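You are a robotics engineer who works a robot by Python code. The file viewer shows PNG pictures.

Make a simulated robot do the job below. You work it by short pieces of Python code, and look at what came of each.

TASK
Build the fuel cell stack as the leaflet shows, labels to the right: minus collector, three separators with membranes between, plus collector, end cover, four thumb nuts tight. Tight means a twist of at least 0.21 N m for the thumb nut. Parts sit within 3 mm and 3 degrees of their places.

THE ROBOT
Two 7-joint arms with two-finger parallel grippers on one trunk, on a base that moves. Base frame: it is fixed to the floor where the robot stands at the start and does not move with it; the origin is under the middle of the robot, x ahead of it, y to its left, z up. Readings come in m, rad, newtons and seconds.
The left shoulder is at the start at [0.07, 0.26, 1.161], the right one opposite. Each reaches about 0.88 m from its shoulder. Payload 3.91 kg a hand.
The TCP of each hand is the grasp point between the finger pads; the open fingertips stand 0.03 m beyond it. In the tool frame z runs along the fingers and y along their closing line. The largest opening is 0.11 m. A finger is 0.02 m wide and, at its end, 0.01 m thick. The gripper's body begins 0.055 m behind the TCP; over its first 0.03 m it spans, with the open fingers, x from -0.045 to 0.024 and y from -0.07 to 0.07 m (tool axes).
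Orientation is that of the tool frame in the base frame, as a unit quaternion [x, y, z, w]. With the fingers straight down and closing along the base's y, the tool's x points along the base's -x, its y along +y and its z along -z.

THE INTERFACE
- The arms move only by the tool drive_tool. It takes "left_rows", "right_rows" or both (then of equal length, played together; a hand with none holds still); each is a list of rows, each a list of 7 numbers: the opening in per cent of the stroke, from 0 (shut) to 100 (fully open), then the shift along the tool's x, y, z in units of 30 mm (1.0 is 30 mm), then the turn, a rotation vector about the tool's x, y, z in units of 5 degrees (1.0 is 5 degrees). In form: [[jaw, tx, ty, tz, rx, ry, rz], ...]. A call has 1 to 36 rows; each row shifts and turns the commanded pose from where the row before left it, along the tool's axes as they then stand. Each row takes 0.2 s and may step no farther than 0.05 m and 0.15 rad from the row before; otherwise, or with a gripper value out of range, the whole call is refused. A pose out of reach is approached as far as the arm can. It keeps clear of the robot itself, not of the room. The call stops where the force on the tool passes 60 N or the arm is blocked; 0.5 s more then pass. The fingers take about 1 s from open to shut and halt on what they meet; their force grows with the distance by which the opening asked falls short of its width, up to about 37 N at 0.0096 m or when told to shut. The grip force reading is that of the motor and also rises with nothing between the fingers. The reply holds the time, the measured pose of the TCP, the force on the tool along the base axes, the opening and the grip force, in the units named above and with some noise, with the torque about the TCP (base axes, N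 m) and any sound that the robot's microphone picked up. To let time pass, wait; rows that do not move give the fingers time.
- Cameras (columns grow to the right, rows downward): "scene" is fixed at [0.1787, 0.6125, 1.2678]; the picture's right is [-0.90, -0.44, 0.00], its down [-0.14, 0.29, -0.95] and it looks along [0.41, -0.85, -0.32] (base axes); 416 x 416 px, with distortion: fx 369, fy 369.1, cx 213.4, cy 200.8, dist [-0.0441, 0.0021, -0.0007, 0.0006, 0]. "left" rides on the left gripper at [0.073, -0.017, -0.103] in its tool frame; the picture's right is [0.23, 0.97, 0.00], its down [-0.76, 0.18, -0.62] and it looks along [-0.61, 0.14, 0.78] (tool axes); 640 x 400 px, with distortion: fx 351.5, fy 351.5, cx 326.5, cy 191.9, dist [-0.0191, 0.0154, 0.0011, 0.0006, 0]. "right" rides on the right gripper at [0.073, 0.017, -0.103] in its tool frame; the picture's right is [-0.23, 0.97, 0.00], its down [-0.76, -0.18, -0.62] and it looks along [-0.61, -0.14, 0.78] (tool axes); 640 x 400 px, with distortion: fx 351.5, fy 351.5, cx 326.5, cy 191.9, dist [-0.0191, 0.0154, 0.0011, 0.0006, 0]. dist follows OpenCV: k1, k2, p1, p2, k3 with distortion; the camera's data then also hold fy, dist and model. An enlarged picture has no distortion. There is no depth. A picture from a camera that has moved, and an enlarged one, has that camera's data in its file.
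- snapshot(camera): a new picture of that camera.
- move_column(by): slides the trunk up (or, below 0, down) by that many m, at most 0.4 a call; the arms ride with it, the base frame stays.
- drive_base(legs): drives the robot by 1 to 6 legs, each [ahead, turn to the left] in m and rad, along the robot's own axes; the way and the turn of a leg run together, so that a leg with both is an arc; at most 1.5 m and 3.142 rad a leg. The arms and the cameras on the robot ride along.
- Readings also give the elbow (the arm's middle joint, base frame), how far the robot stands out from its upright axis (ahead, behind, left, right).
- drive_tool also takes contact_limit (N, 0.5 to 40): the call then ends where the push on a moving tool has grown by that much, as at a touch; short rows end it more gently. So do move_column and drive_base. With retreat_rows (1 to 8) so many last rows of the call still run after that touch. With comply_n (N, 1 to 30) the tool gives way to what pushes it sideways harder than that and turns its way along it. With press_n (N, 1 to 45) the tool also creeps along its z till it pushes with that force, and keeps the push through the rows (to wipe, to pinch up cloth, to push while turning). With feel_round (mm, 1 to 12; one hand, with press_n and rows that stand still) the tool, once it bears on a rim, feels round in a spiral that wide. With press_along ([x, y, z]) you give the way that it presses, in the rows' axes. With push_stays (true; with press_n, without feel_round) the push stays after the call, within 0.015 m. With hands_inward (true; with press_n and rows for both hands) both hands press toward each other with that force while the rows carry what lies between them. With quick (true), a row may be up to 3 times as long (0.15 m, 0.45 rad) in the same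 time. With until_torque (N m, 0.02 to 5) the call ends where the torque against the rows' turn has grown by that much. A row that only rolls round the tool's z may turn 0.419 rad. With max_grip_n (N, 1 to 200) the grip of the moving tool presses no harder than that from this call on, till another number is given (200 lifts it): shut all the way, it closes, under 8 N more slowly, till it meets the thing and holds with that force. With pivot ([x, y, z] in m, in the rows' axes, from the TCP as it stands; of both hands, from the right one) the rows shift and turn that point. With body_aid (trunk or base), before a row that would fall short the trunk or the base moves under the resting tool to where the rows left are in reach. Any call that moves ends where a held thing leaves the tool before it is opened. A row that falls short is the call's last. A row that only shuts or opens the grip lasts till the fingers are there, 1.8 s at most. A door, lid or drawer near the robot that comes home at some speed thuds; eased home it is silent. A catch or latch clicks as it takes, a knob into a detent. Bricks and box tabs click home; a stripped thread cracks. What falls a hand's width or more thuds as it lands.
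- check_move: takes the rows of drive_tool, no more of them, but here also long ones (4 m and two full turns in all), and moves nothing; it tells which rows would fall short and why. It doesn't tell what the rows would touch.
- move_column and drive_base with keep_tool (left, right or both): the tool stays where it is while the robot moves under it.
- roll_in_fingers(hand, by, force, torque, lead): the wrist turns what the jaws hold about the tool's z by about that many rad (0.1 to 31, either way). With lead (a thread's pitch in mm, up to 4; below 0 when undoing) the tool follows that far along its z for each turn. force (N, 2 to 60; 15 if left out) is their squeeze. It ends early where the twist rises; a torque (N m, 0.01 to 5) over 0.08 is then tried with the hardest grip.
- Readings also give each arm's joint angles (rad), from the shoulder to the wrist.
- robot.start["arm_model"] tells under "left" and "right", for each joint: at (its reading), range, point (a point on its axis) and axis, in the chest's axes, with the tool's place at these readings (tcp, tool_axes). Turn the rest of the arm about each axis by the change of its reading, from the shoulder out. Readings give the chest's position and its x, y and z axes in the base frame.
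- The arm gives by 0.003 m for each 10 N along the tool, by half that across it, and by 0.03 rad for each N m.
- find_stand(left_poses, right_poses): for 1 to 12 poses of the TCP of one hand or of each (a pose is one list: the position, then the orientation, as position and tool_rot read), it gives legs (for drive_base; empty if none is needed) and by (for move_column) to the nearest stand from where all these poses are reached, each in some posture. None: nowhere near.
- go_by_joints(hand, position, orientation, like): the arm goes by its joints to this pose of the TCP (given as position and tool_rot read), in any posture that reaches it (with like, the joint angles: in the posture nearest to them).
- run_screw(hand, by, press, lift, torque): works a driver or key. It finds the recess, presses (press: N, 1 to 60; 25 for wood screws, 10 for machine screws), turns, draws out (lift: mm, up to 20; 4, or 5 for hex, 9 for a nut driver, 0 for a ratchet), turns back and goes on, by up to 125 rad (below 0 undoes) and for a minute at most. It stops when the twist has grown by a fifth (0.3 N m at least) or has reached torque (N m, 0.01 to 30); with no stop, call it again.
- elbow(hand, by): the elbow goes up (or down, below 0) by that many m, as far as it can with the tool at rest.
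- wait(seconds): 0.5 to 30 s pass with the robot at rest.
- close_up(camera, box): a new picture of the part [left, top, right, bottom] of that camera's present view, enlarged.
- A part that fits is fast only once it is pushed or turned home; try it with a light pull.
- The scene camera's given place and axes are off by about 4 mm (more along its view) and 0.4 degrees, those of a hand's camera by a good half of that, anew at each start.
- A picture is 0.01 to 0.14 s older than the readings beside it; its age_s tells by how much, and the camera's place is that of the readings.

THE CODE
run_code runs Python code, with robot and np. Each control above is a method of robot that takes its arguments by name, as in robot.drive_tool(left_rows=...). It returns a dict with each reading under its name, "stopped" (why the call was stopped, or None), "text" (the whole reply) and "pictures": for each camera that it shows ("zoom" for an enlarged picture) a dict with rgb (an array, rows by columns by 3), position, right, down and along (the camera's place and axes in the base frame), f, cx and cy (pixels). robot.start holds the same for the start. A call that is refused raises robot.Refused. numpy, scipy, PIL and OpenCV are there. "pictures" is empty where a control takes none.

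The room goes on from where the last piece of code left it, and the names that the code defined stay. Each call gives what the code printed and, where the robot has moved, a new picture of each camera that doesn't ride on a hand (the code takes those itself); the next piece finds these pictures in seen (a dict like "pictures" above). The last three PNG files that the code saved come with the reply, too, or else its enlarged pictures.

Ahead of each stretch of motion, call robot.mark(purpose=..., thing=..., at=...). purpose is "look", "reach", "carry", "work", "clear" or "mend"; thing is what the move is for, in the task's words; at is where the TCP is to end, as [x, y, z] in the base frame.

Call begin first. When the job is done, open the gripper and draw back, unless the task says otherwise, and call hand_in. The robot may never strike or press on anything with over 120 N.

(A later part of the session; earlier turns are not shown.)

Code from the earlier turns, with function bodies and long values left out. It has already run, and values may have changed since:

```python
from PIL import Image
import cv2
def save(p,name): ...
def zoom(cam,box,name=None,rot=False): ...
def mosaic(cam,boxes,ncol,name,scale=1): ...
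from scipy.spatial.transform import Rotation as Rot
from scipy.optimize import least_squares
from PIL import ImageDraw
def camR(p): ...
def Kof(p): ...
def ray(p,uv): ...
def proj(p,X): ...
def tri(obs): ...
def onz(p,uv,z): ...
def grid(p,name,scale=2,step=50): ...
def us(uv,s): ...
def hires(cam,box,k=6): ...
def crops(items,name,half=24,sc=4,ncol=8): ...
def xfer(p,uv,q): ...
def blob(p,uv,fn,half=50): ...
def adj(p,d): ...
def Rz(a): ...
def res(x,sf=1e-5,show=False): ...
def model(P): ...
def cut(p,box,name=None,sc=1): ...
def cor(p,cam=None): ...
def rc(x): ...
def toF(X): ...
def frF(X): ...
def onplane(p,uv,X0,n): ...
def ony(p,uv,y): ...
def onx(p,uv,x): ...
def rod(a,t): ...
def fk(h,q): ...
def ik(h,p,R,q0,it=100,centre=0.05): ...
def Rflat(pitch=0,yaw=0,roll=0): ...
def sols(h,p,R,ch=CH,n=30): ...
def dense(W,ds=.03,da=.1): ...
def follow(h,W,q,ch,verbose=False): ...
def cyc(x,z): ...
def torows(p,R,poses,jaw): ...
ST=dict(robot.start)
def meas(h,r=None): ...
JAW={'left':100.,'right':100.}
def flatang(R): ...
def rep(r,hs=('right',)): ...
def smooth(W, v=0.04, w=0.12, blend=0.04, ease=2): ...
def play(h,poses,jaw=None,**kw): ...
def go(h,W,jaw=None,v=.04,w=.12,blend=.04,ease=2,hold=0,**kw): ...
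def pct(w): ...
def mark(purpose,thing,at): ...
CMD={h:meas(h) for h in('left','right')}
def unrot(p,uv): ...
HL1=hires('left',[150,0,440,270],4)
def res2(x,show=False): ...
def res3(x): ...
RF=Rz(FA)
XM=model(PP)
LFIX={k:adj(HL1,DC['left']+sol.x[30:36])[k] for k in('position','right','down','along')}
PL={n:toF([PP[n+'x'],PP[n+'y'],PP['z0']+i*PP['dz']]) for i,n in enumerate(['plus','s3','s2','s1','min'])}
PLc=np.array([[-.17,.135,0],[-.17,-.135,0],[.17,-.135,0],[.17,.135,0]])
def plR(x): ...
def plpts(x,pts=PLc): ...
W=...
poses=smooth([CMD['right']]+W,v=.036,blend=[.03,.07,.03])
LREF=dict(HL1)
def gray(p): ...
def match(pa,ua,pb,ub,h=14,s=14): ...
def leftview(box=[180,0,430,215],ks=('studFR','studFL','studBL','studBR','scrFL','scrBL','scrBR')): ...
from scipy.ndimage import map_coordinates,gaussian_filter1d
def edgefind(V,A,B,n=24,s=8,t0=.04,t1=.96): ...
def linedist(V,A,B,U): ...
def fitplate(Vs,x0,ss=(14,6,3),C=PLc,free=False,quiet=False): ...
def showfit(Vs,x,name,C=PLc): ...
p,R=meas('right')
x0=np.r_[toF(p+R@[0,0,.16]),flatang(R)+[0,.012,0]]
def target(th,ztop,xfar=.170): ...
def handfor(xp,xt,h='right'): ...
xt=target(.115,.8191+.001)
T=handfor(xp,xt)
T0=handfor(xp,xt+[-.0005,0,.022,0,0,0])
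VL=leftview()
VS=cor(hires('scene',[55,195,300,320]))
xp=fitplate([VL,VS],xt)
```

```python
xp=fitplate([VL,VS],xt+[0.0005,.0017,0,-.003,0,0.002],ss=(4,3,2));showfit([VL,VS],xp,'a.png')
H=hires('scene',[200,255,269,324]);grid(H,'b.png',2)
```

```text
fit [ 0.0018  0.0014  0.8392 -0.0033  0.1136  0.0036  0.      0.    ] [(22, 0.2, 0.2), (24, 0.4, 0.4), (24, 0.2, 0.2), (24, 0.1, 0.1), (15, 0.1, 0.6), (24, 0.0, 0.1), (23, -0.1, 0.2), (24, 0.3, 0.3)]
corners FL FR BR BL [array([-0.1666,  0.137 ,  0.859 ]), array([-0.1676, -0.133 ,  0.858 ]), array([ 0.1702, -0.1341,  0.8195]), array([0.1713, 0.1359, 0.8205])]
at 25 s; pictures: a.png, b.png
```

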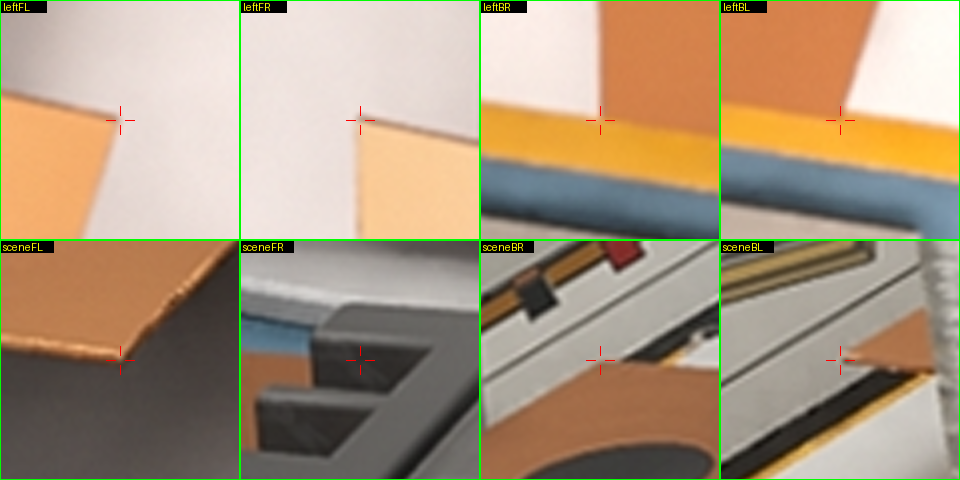

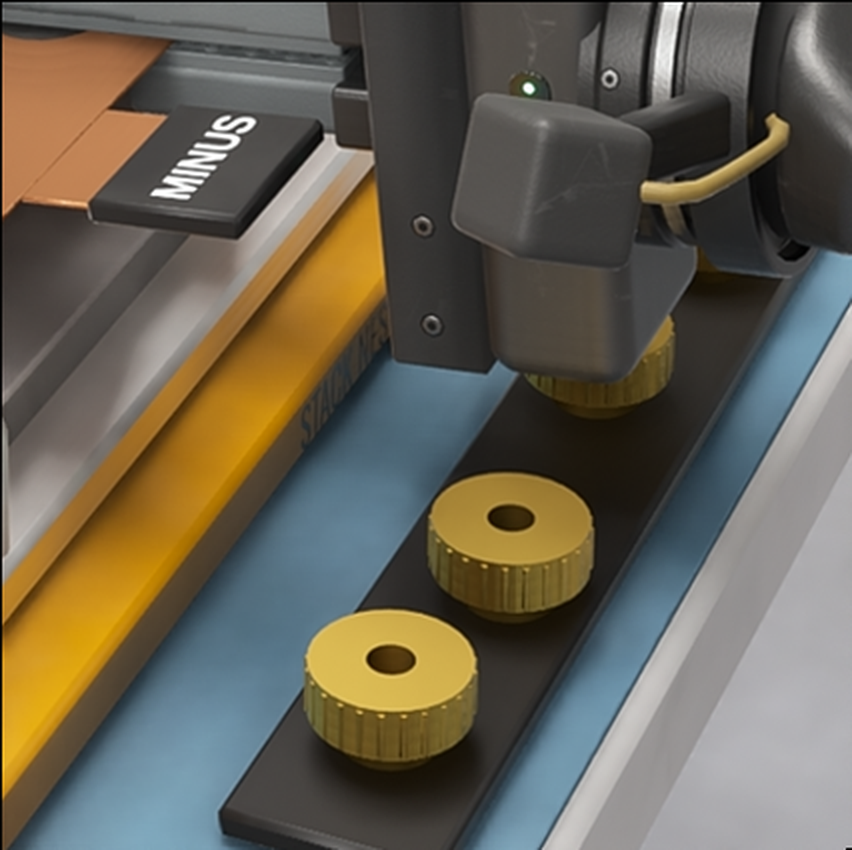

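```python
def tippose(xT,y,zT,beta,w,yaw=0):
    R=Rflat(beta,yaw);return frF([xT,y,zT])+R@[0,w/2,-.030],R
CMD['right']=meas('right');p,R=CMD['right']
p1=p+RF@[-.0003,-.0015,0];w=.043
tp=toF(p1+R@[0,-w/2,.03]);b0=flatang(R)[1];print(tp,b0)
poses=[(p1,R),(p1,R),(p1,R),(p1,R)]+[tippose(tp[0]-d,tp[1],tp[2],b0+db,w) for d,db in((.003,0),(.008,0.01),(.014,.02),(.02,.04))]
mark('clear','minus collector',frF([-.23,0,.87]))
r=play('right',poses,[0,pct(.015),pct(.03)]+[pct(w)]*5)
VL=leftview();VS=cor(hires('scene',[55,195,300,320]));save(VL,'a.png');save(VS,'b.png')
xp=fitplate([VL,VS],target(.045,.8201,.168),ss=(7,4,2));showfit([VL,VS],xp,'c.png')
```

```text
[-0.1318  0.0001  0.8318] 0.10697242838777754
t 27.3 stopped: None {"right joints allow a turn about the tool's z of": [1.571, -5.236]}
right F [-0.1759 -0.001   0.8587] err [ 0.0025 -0.001   0.0012] [ 0.001 -0.007  0.   ] f [2.2, 0.2, -3.9] m [-0.02, 0.0, -0.01] w 0.0436 2.3 q [0.016, 0.072, -0.829, 1.443, 0.773, -0.061, 1.733]
left reg 7 [-0.0002  0.0002  0.0015  0.0023 -0.0014  0.0022] 0.2672441877815004
fit [-0.0033  0.0007  0.829  -0.0002  0.0523 -0.0014 -0.      0.    ] [(22, 0.0, 0.1), (24, 0.5, 0.5), (24, -0.3, 0.3), (24, 0.1, 0.1), (18, 0.1, 0.5), (23, -0.2, 0.4), (23, 0.7, 0.7), (22, 0.3, 0.4)]
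corners FL FR BR BL [array([-0.173 ,  0.1357,  0.8377]), array([-0.1731, -0.1343,  0.8381]), array([ 0.1665, -0.1344,  0.8203]), array([0.1665, 0.1356, 0.8199])]
at 27 s; pictures: scene, a.png, b.png, c.png
```

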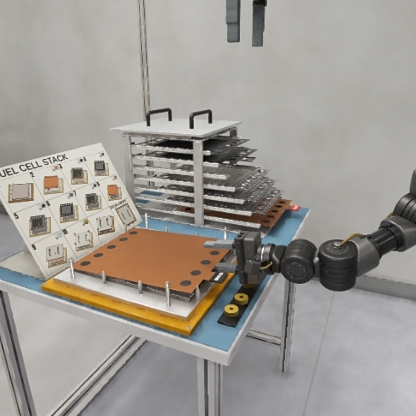

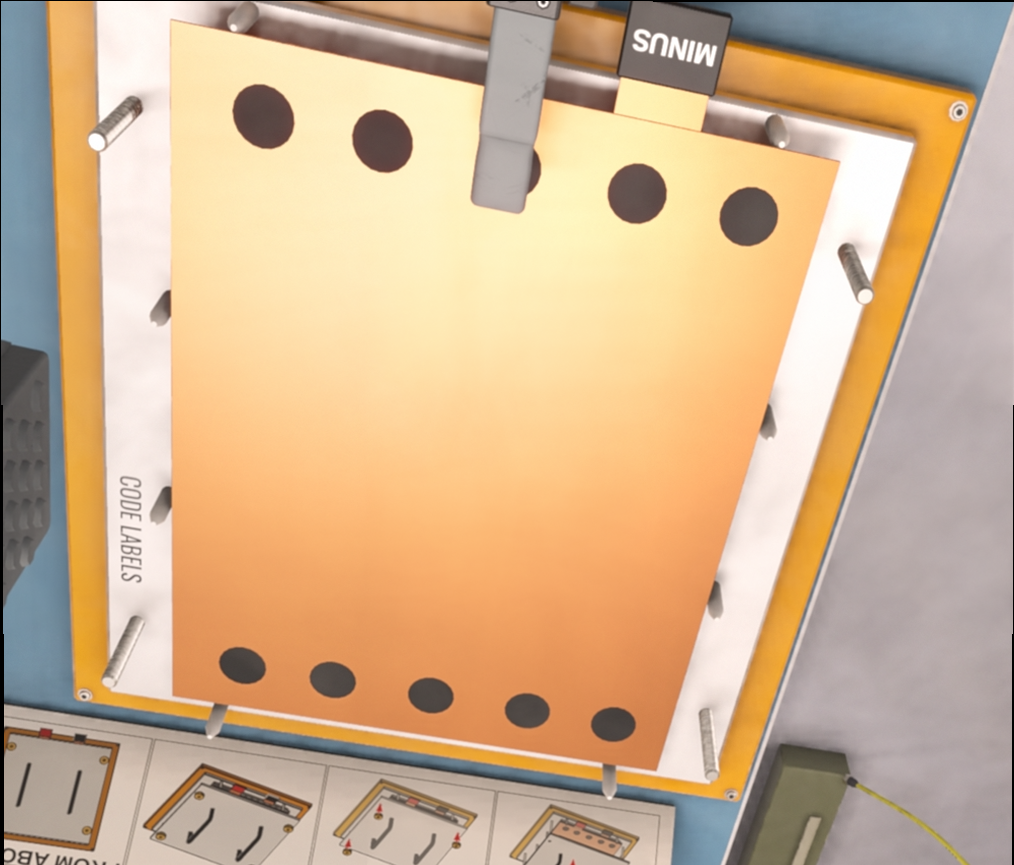

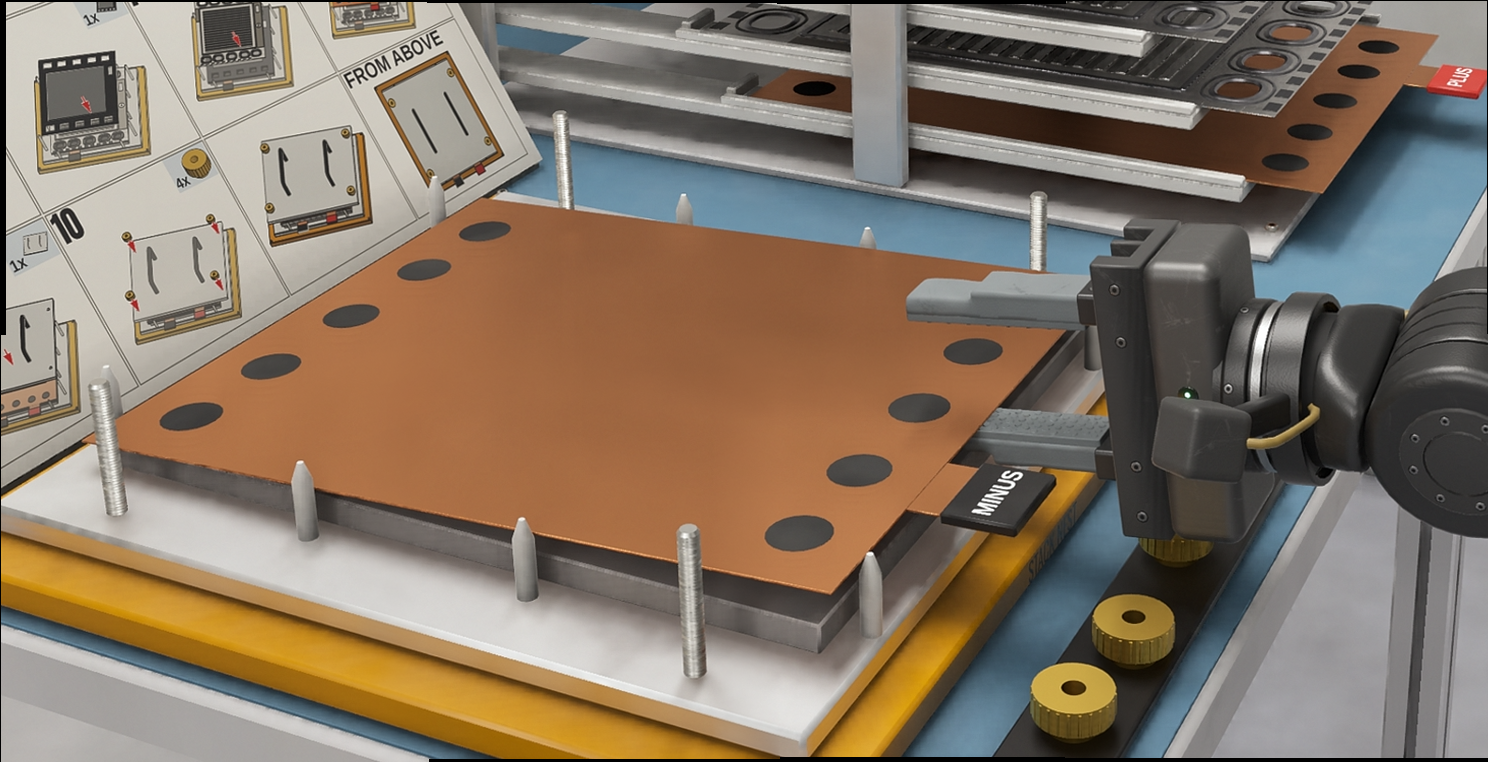

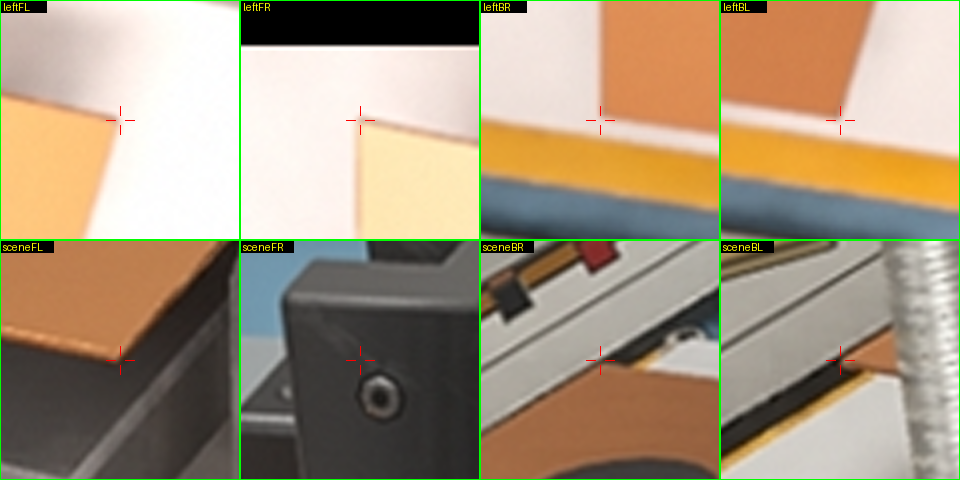

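```python
y=0.0005
poses=[tippose(x,y,z,b,w) for x,z,b in ((-.157,.8305,.18),(-.163,.830,.24),(-.168,.829,.30),(-.172,.828,.34),(-.177,.828,.36),(-.186,.830,.36),(-.195,.835,.34))]
r=play('right',poses)
VL=leftview();VS=cor(hires('scene',[55,195,300,320]));save(VL,'a.png');save(VS,'b.png')
xp=fitplate([VL,VS],target(0,.8201,.169),ss=(5,3,2));showfit([VL,VS],xp,'c.png')
```

```text
t 29.8 stopped: None {"right joints allow a turn about the tool's z of": [1.571, -4.887]}
right F [-0.2135  0.0009  0.8653] err [0.0026 0.0005 0.    ] [-0.001  0.005  0.   ] f [0.1, 0.2, -0.1] m [-0.03, -0.02, -0.03] w 0.0428 0.0 q [-0.073, 0.093, -0.822, 1.681, 0.785, -0.344, 1.581]
left reg 7 [-0.0001 -0.0001 -0.0008  0.0013 -0.0004  0.0004] 0.24004048285166846
fit [-0.0005  0.0007  0.82    0.0001 -0.0002 -0.0012  0.      0.    ] [(20, 0.1, 0.1), (23, 0.6, 0.6), (22, 0.9, 0.9), (23, 0.3, 0.3), (22, 0.1, 0.4), (21, 0.1, 0.2), (24, -0.2, 0.3), (23, 0.2, 0.4)]
corners FL FR BR BL [array([-0.1706,  0.1356,  0.8198]), array([-0.1705, -0.1344,  0.8201]), array([ 0.1695, -0.1343,  0.8202]), array([0.1694, 0.1357, 0.8198])]
at 30 s; pictures: scene, a.png, b.png, c.png
```

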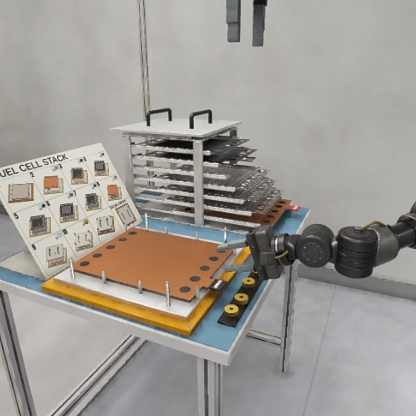

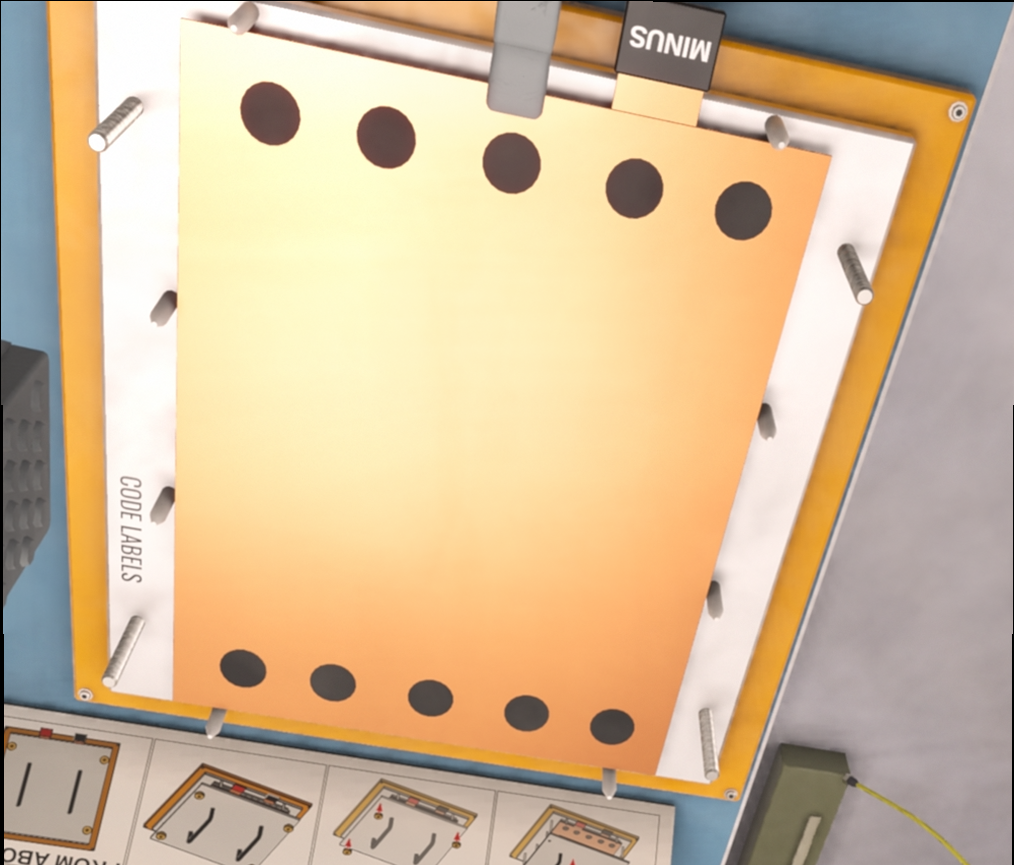

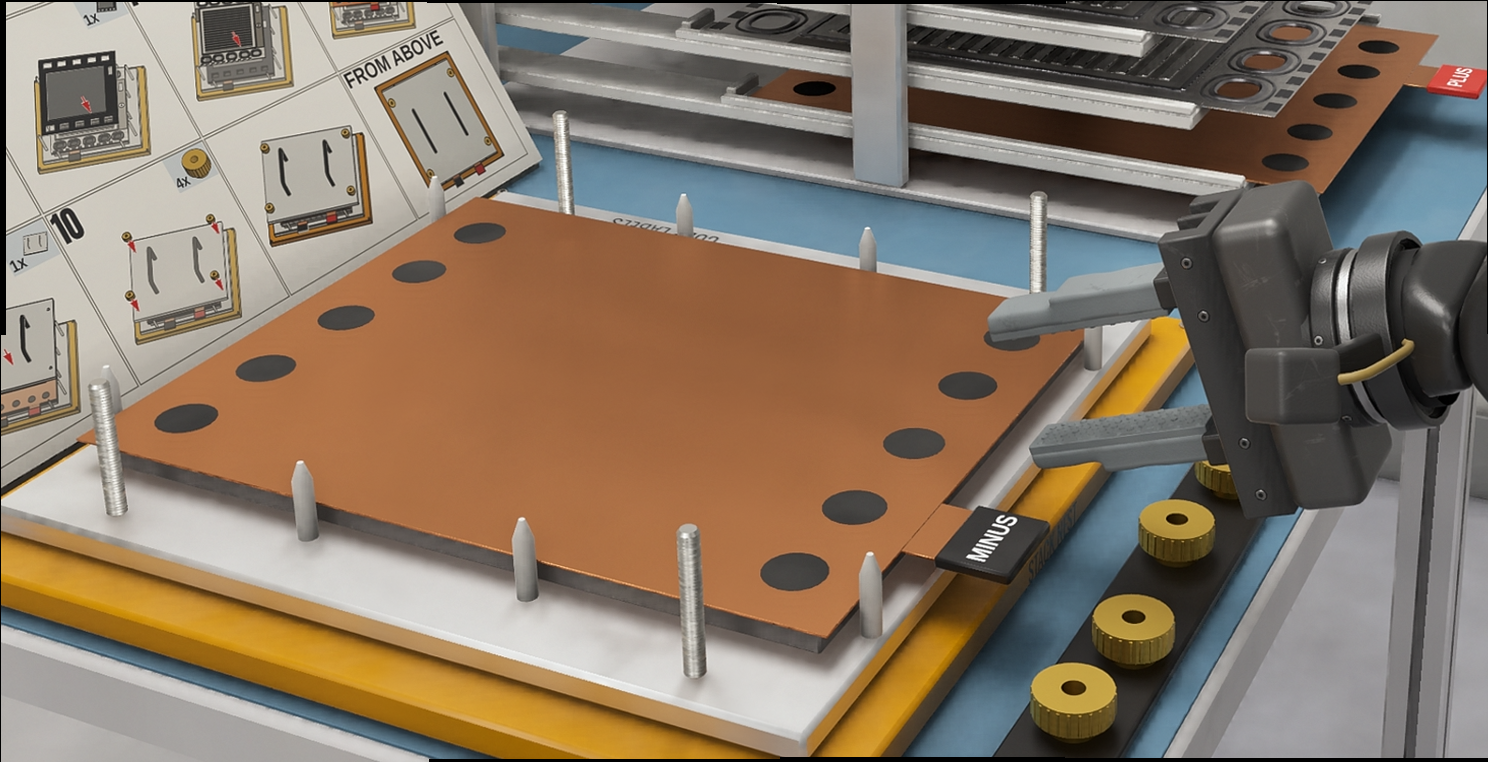

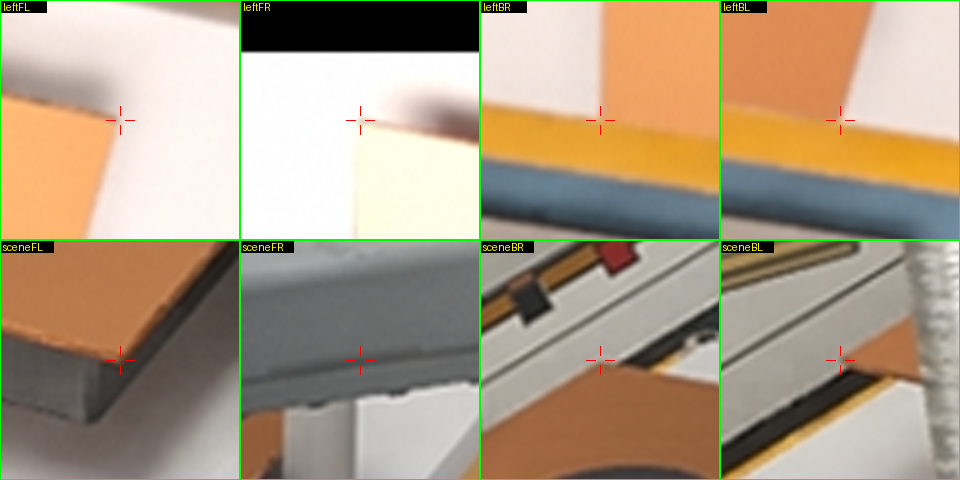

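```python
def reach_plate(n,thing,depth,wopen=.022):
    x,y,z=PL[n];z=z-.0008;gp=frF([x+depth-.03,y,z]);mark('reach',thing,gp)
    CMD['right']=meas('right');p0=toF(CMD['right'][0])
    xa=min(x-.075,-.2)
    W=[(frF([min(p0[0]-.01,(p0[0]+xa)/2-.01),-.12,max(.89,(p0[2]*2+z)/3)]),Rflat(.2)),(frF([x-.085,y,z]),Rflat()),(gp,Rflat())]
    poses=smooth([CMD['right']]+W,v=.04,blend=[.06,.035],ease=3)
    jaw=np.interp(np.arange(len(poses)),[0,8],[JAW['right'],pct(wopen)])
    return play('right',poses,jaw)
def handview(name='a.png'):
    H=cor(hires('right',[230,0,440,200],3));Image.fromarray(H['rgb']).rotate(90,expand=True).resize((H['rgb'].shape[0]*2,H['rgb'].shape[1]*2),Image.LANCZOS).save(name);return H
def drawedge(H,n,name='a.png'):
    im=Image.open(name);d=ImageDraw.Draw(im);Wd=H['rgb'].shape[1]
    for dy in np.arange(-.04,.061,.02):
        for dz,c in((0,(255,0,0)),(.002,(0,255,0)),(-.002,(0,160,255))):
            u,v=proj(H,frF(PL[n]+[0,dy,dz]))[0];X,Y=2*v+.5,2*(Wd-1-u)+.5;d.ellipse([X-2,Y-2,X+2,Y+2],fill=c)
    im.save(name)
r=reach_plate('s1','first separator',.042);print(flatang(meas('right')[1]))
H=handview();drawedge(H,'s1')
```

```text
t 34.0 stopped: None {"right joints allow a turn about the tool's z of": [2.618, -6.283]}
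right F [-0.1253 -0.4612  0.9213] err [-0.0012 -0.0035 -0.0015] [ 0.002 -0.006 -0.004] f [0.7, 0.1, 0.1] m [0.03, 0.02, 0.01] w 0.0216 0.0 q [0.108, 0.784, -0.49, 1.154, 0.419, 0.337, 2.525]
[-0.0036 -0.006   0.0019]
at 34 s; pictures: scene, a.png
```

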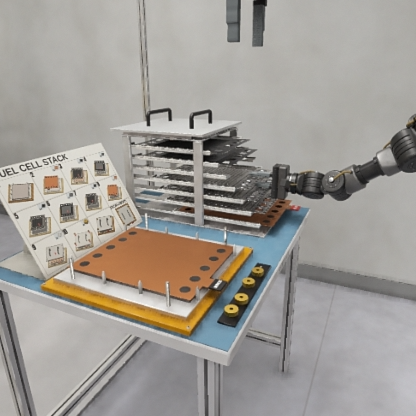

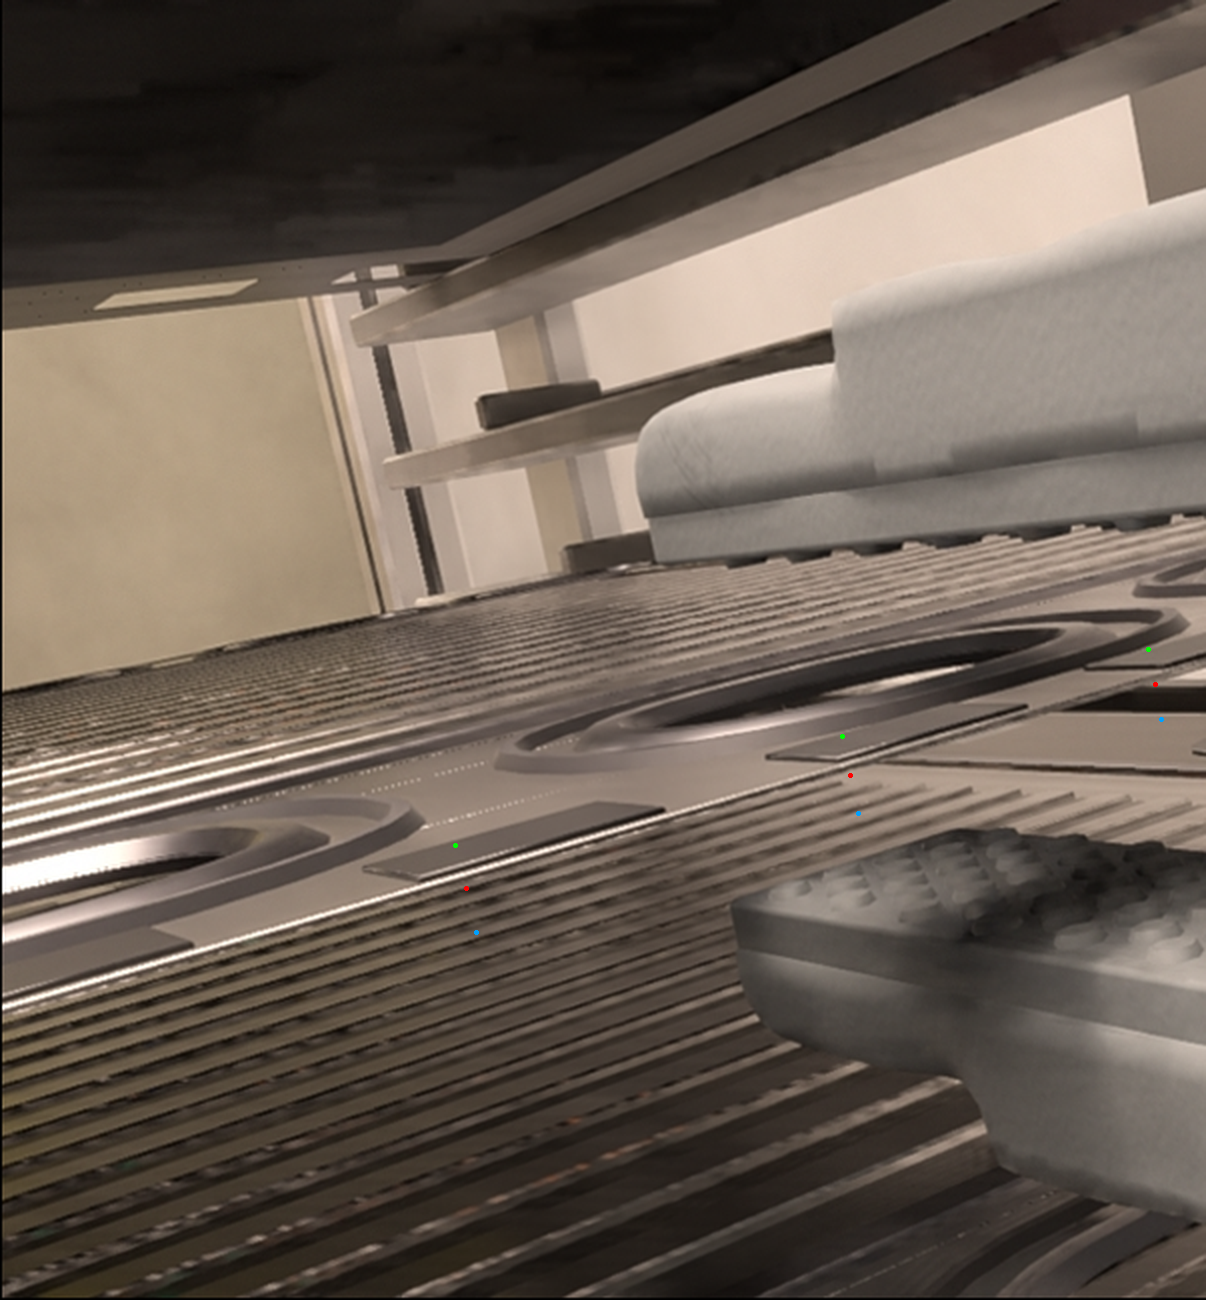

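```python
def grip_plate(n,depth,zg,thing,droop=.012,pull=.06):
    x,y,z=PL[n];CMD['right']=meas('right');gp=frF([x+depth-.03,y,zg]);Rg=Rflat()
    r=play('right',[(gp,Rg),(gp,Rg)],[JAW['right'],0]);print(flatang(meas('right')[1]))
    if ST['right_width']>.005 or r['stopped']: return
    mark('carry',thing,frF([-.16,0,.86]))
    r=go('right',[(gp+RF@[-pull,0,.003],Rflat(-droop-.008))],v=.02,hold=2);print(flatang(meas('right')[1]))
grip_plate('s1',.042,.9245,'first separator')
HS1=hires('scene',[125,140,330,230]);save(HS1,'b.png')
```

```text
t 34.8 stopped: None {"right joints allow a turn about the tool's z of": [2.618, -6.283]}
right F [-0.1243 -0.456   0.925 ] err [-0.0004  0.0018  0.0005] [0.001 0.001 0.009] f [-0.1, 0.6, 0.4] m [0.0, 0.04, 0.0] w 0.002 37.0 q [0.106, 0.794, -0.494, 1.175, 0.408, 0.323, 2.524]
[0.0094 0.001  0.001 ]
t 37.1 stopped: None {'left_mean force': [0.29, -0.03, -0.29], 'right_mean force': [-0.26, -0.06, -1.5], "right joints allow a turn about the tool's z of": [1.745, -6.109]}
right F [-0.1838 -0.4576  0.927 ] err [ 0.0002  0.0002 -0.0005] [-0.001 -0.001  0.005] f [0.6, 0.3, -2.3] m [0.01, 0.26, -0.03] w 0.002 37.3 q [-0.091, 0.855, -0.454, 1.328, 0.539, 0.314, 2.55]
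[ 0.0054 -0.021  -0.0014]
at 37 s; pictures: scene, b.png
```

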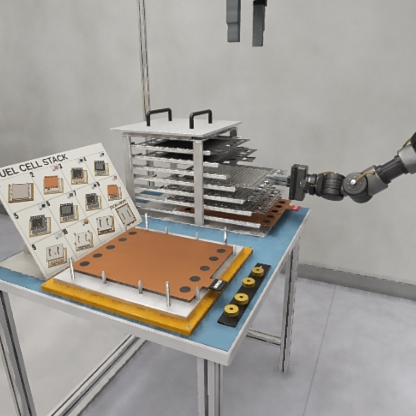

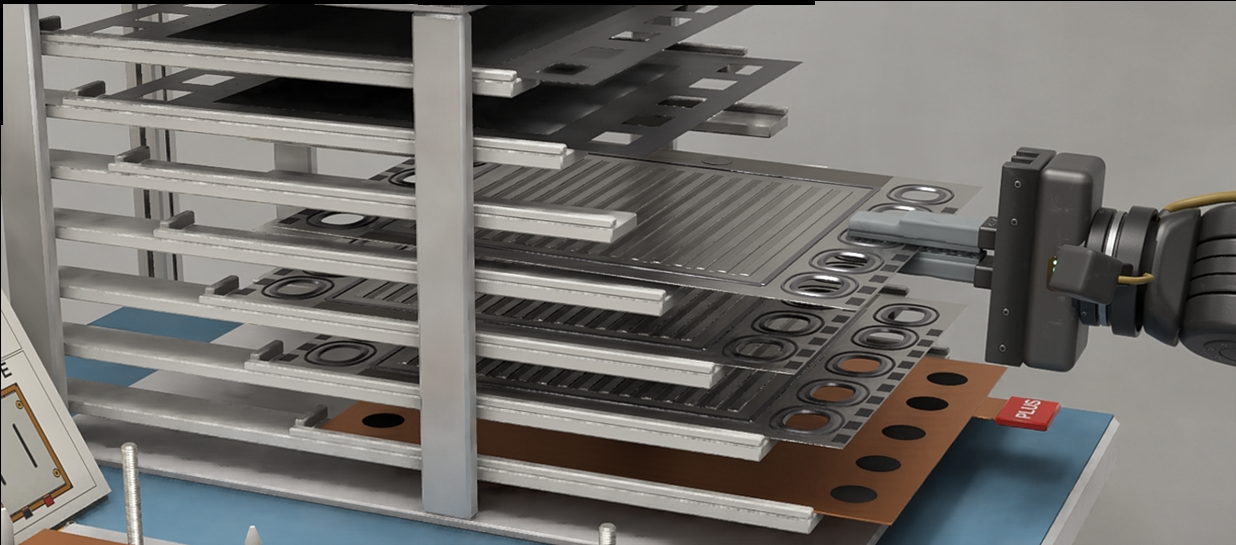

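```python
def carry_plate(n,depth,droop,zs,zmid=None,th=.105):
    x,y,z=PL[n];xo=x+depth-.03-.33;Rc=Rflat(-droop-.008);zm=zmid or max(min(z,.96),.915)
    xh=-.171+depth-.03;zh=.850+(.37-depth)*th
    W=[(frF([xo,y,z+.005]),Rc),(frF([xo+.003,-.13,max(zm,z)]),Rc),(frF([xh-.05,0.001,zh+.017]),Rflat(.055-droop)),(frF([xh,0.001,zh]),Rflat(th-droop))]
    poses=smooth([CMD['right']]+W,v=.038,blend=[.03,.07,.03])
    t=robot.check_move(right_rows=torows(*CMD['right'],poses,0))['text'];print(len(poses),t)
    assert t.startswith('every')
    return play('right',poses+[poses[-1]])
def lookplate(x0,ss=(8,4,2)):
    global VL,VS
    VL=leftview();VS=cor(hires('scene',[55,195,300,320]));save(VL,'a.png');save(VS,'b.png')
    xp=fitplate([VL,VS],x0,ss=ss);showfit([VL,VS],xp,'c.png');return xp
def guess(depth,droop=0,dz=0):
    p,R=meas('right');return np.r_[toF(p+R@[0,dz,.2-depth]),flatang(R)+[0,droop,0]]
r=carry_plate('s1',.042,.003,.8201);x0=guess(.042);print(x0)
xp=lookplate(x0)
```

```text
27 every row is in reach
t 43.2 stopped: None {"right joints allow a turn about the tool's z of": [1.396, -5.061]}
right F [-0.1601  0.0017  0.8845] err [-0.0011  0.0007  0.0001] [-0.001 -0.005  0.003] f [-0.4, 1.5, -2.1] m [0.0, 0.22, -0.03] w 0.002 36.9 q [0.002, 0.028, -0.731, 1.485, 0.684, -0.031, 1.655]
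[-0.0028  0.0022  0.8692  0.0034  0.0971 -0.0011]
left reg 7 [-0.0002 -0.0001 -0.0007  0.0012 -0.0005  0.0004] 0.272118213401086
fit [-0.0035  0.0004  0.8681 -0.0034  0.1005 -0.0025  0.      0.    ] [(21, 0.1, 0.1), (21, 0.3, 0.3), (23, 0.3, 0.5), (23, 0.4, 0.6), (11, -0.1, 0.2), (24, -0.2, 0.3), (20, 0.0, 0.3), (24, 0.1, 0.1)]
corners FL FR BR BL [array([-0.1722,  0.136 ,  0.8848]), array([-0.173 , -0.134 ,  0.8855]), array([ 0.1653, -0.1351,  0.8513]), array([0.1661, 0.1349, 0.8507])]
at 43 s; pictures: scene, a.png, b.png, c.png
```

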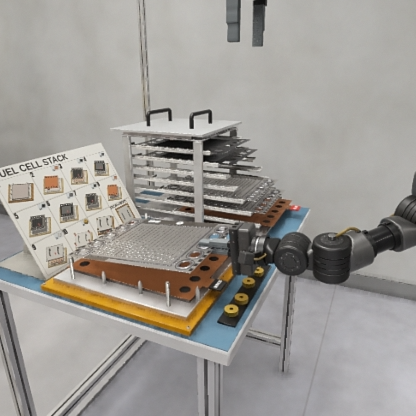

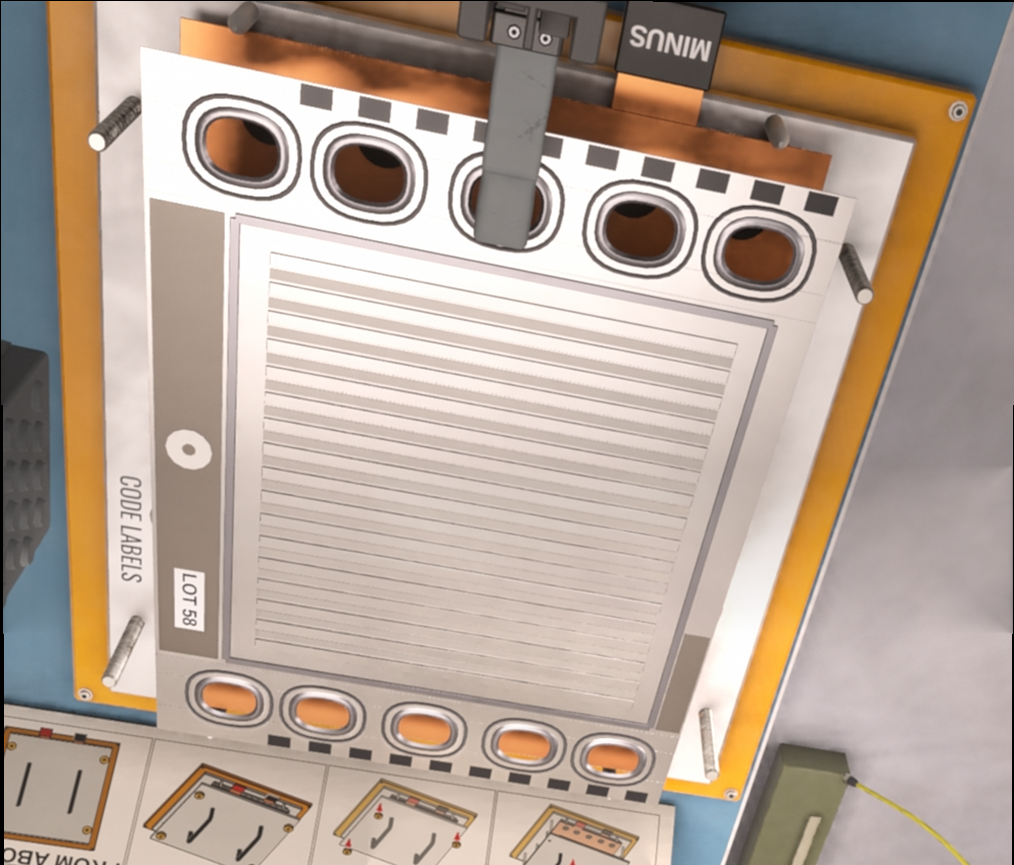

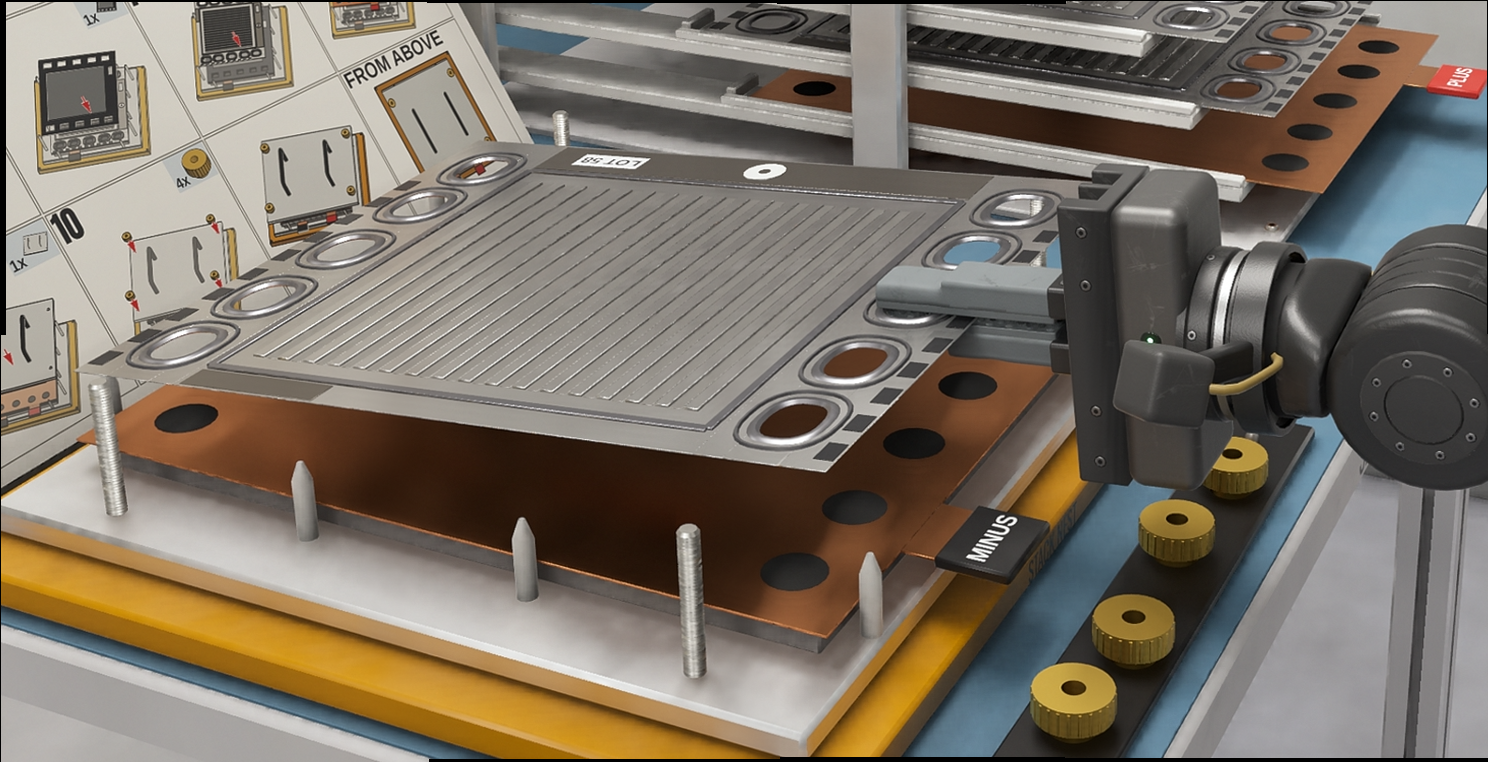

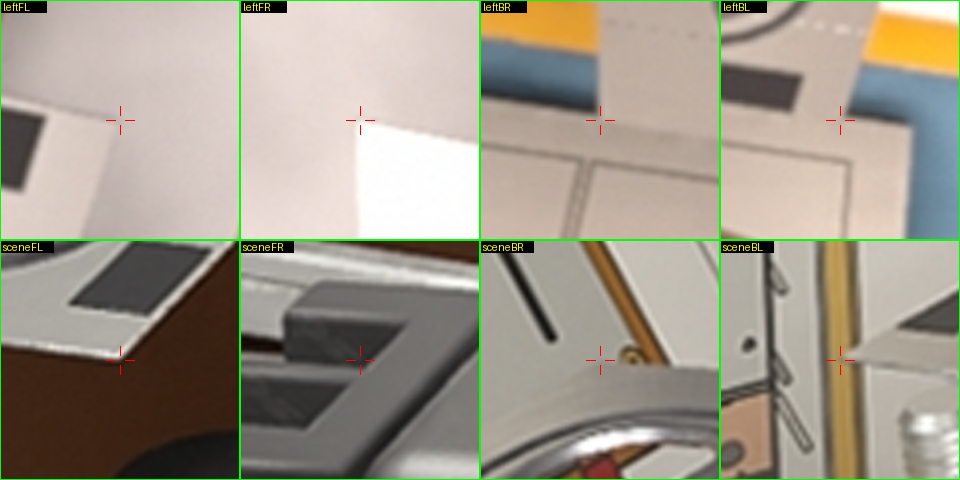

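```python
def target2(th,zfar,xfar=.1695): return np.array([xfar-.17*np.cos(th),0,zfar+.17*np.sin(th),0,th,0])
def lower_plate(xp,zfar,thing,th=.112,xfar=.1695):
    CMD['right']=meas('right');xt=target2(th,zfar,xfar)
    T=handfor(xp,xt);T0=handfor(xp,target2(th,.842,xfar-.0005));mark('carry',thing,T[0]);print('body low',toF(T[0]+T[1]@[0,-.055,-.07]))
    r=go('right',[T0,T],v=.01,blend=.003,ease=1,hold=0,contact_limit=8);return xt
def tracked(xp,old):
    p,R=meas('right');D=R@old[1].T
    return np.r_[toF(p+D@(frF(xp[:3])-old[0])),Rot.from_matrix(RF.T@D@plR(xp)).as_euler('ZYX')]
old=meas('right');xt=lower_plate(xp,.8218,'first separator');x0=tracked(xp,old);print(xt,x0)
xp=lookplate(x0,ss=(4,3,2))
```

```text
body low [-0.2314  0.0003  0.8119]
t 44.9 stopped: None {"right joints allow a turn about the tool's z of": [1.396, -5.236]}
right F [-0.1567  0.0027  0.8588] err [-0.001   0.0019 -0.0002] [ 0.001  0.004 -0.002] f [0.1, -0.1, -1.2] m [-0.02, 0.18, 0.0] w 0.002 36.8 q [0.014, 0.009, -0.714, 1.384, 0.667, 0.021, 1.696]
[0.0006 0.     0.8408 0.     0.112  0.    ] [-0.0004  0.0016  0.84   -0.0022  0.1155  0.0008]
left reg 7 [-0.0002 -0.     -0.0008  0.0011 -0.0005  0.0004] 0.2655639594870536
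fit [-0.0013  0.0013  0.8406 -0.0027  0.1144 -0.0002  0.      0.    ] [(22, 0.1, 0.1), (18, 0.5, 0.5), (21, 1.3, 1.3), (23, 0.5, 0.5), (13, -0.1, 0.2), (24, -0.3, 0.4), (21, 0.2, 0.5), (23, 0.1, 0.1)]
corners FL FR BR BL [array([-0.1698,  0.1368,  0.86  ]), array([-0.1705, -0.1332,  0.86  ]), array([ 0.1673, -0.1341,  0.8213]), array([0.168 , 0.1359, 0.8212])]
at 45 s; pictures: scene, a.png, b.png, c.png
```

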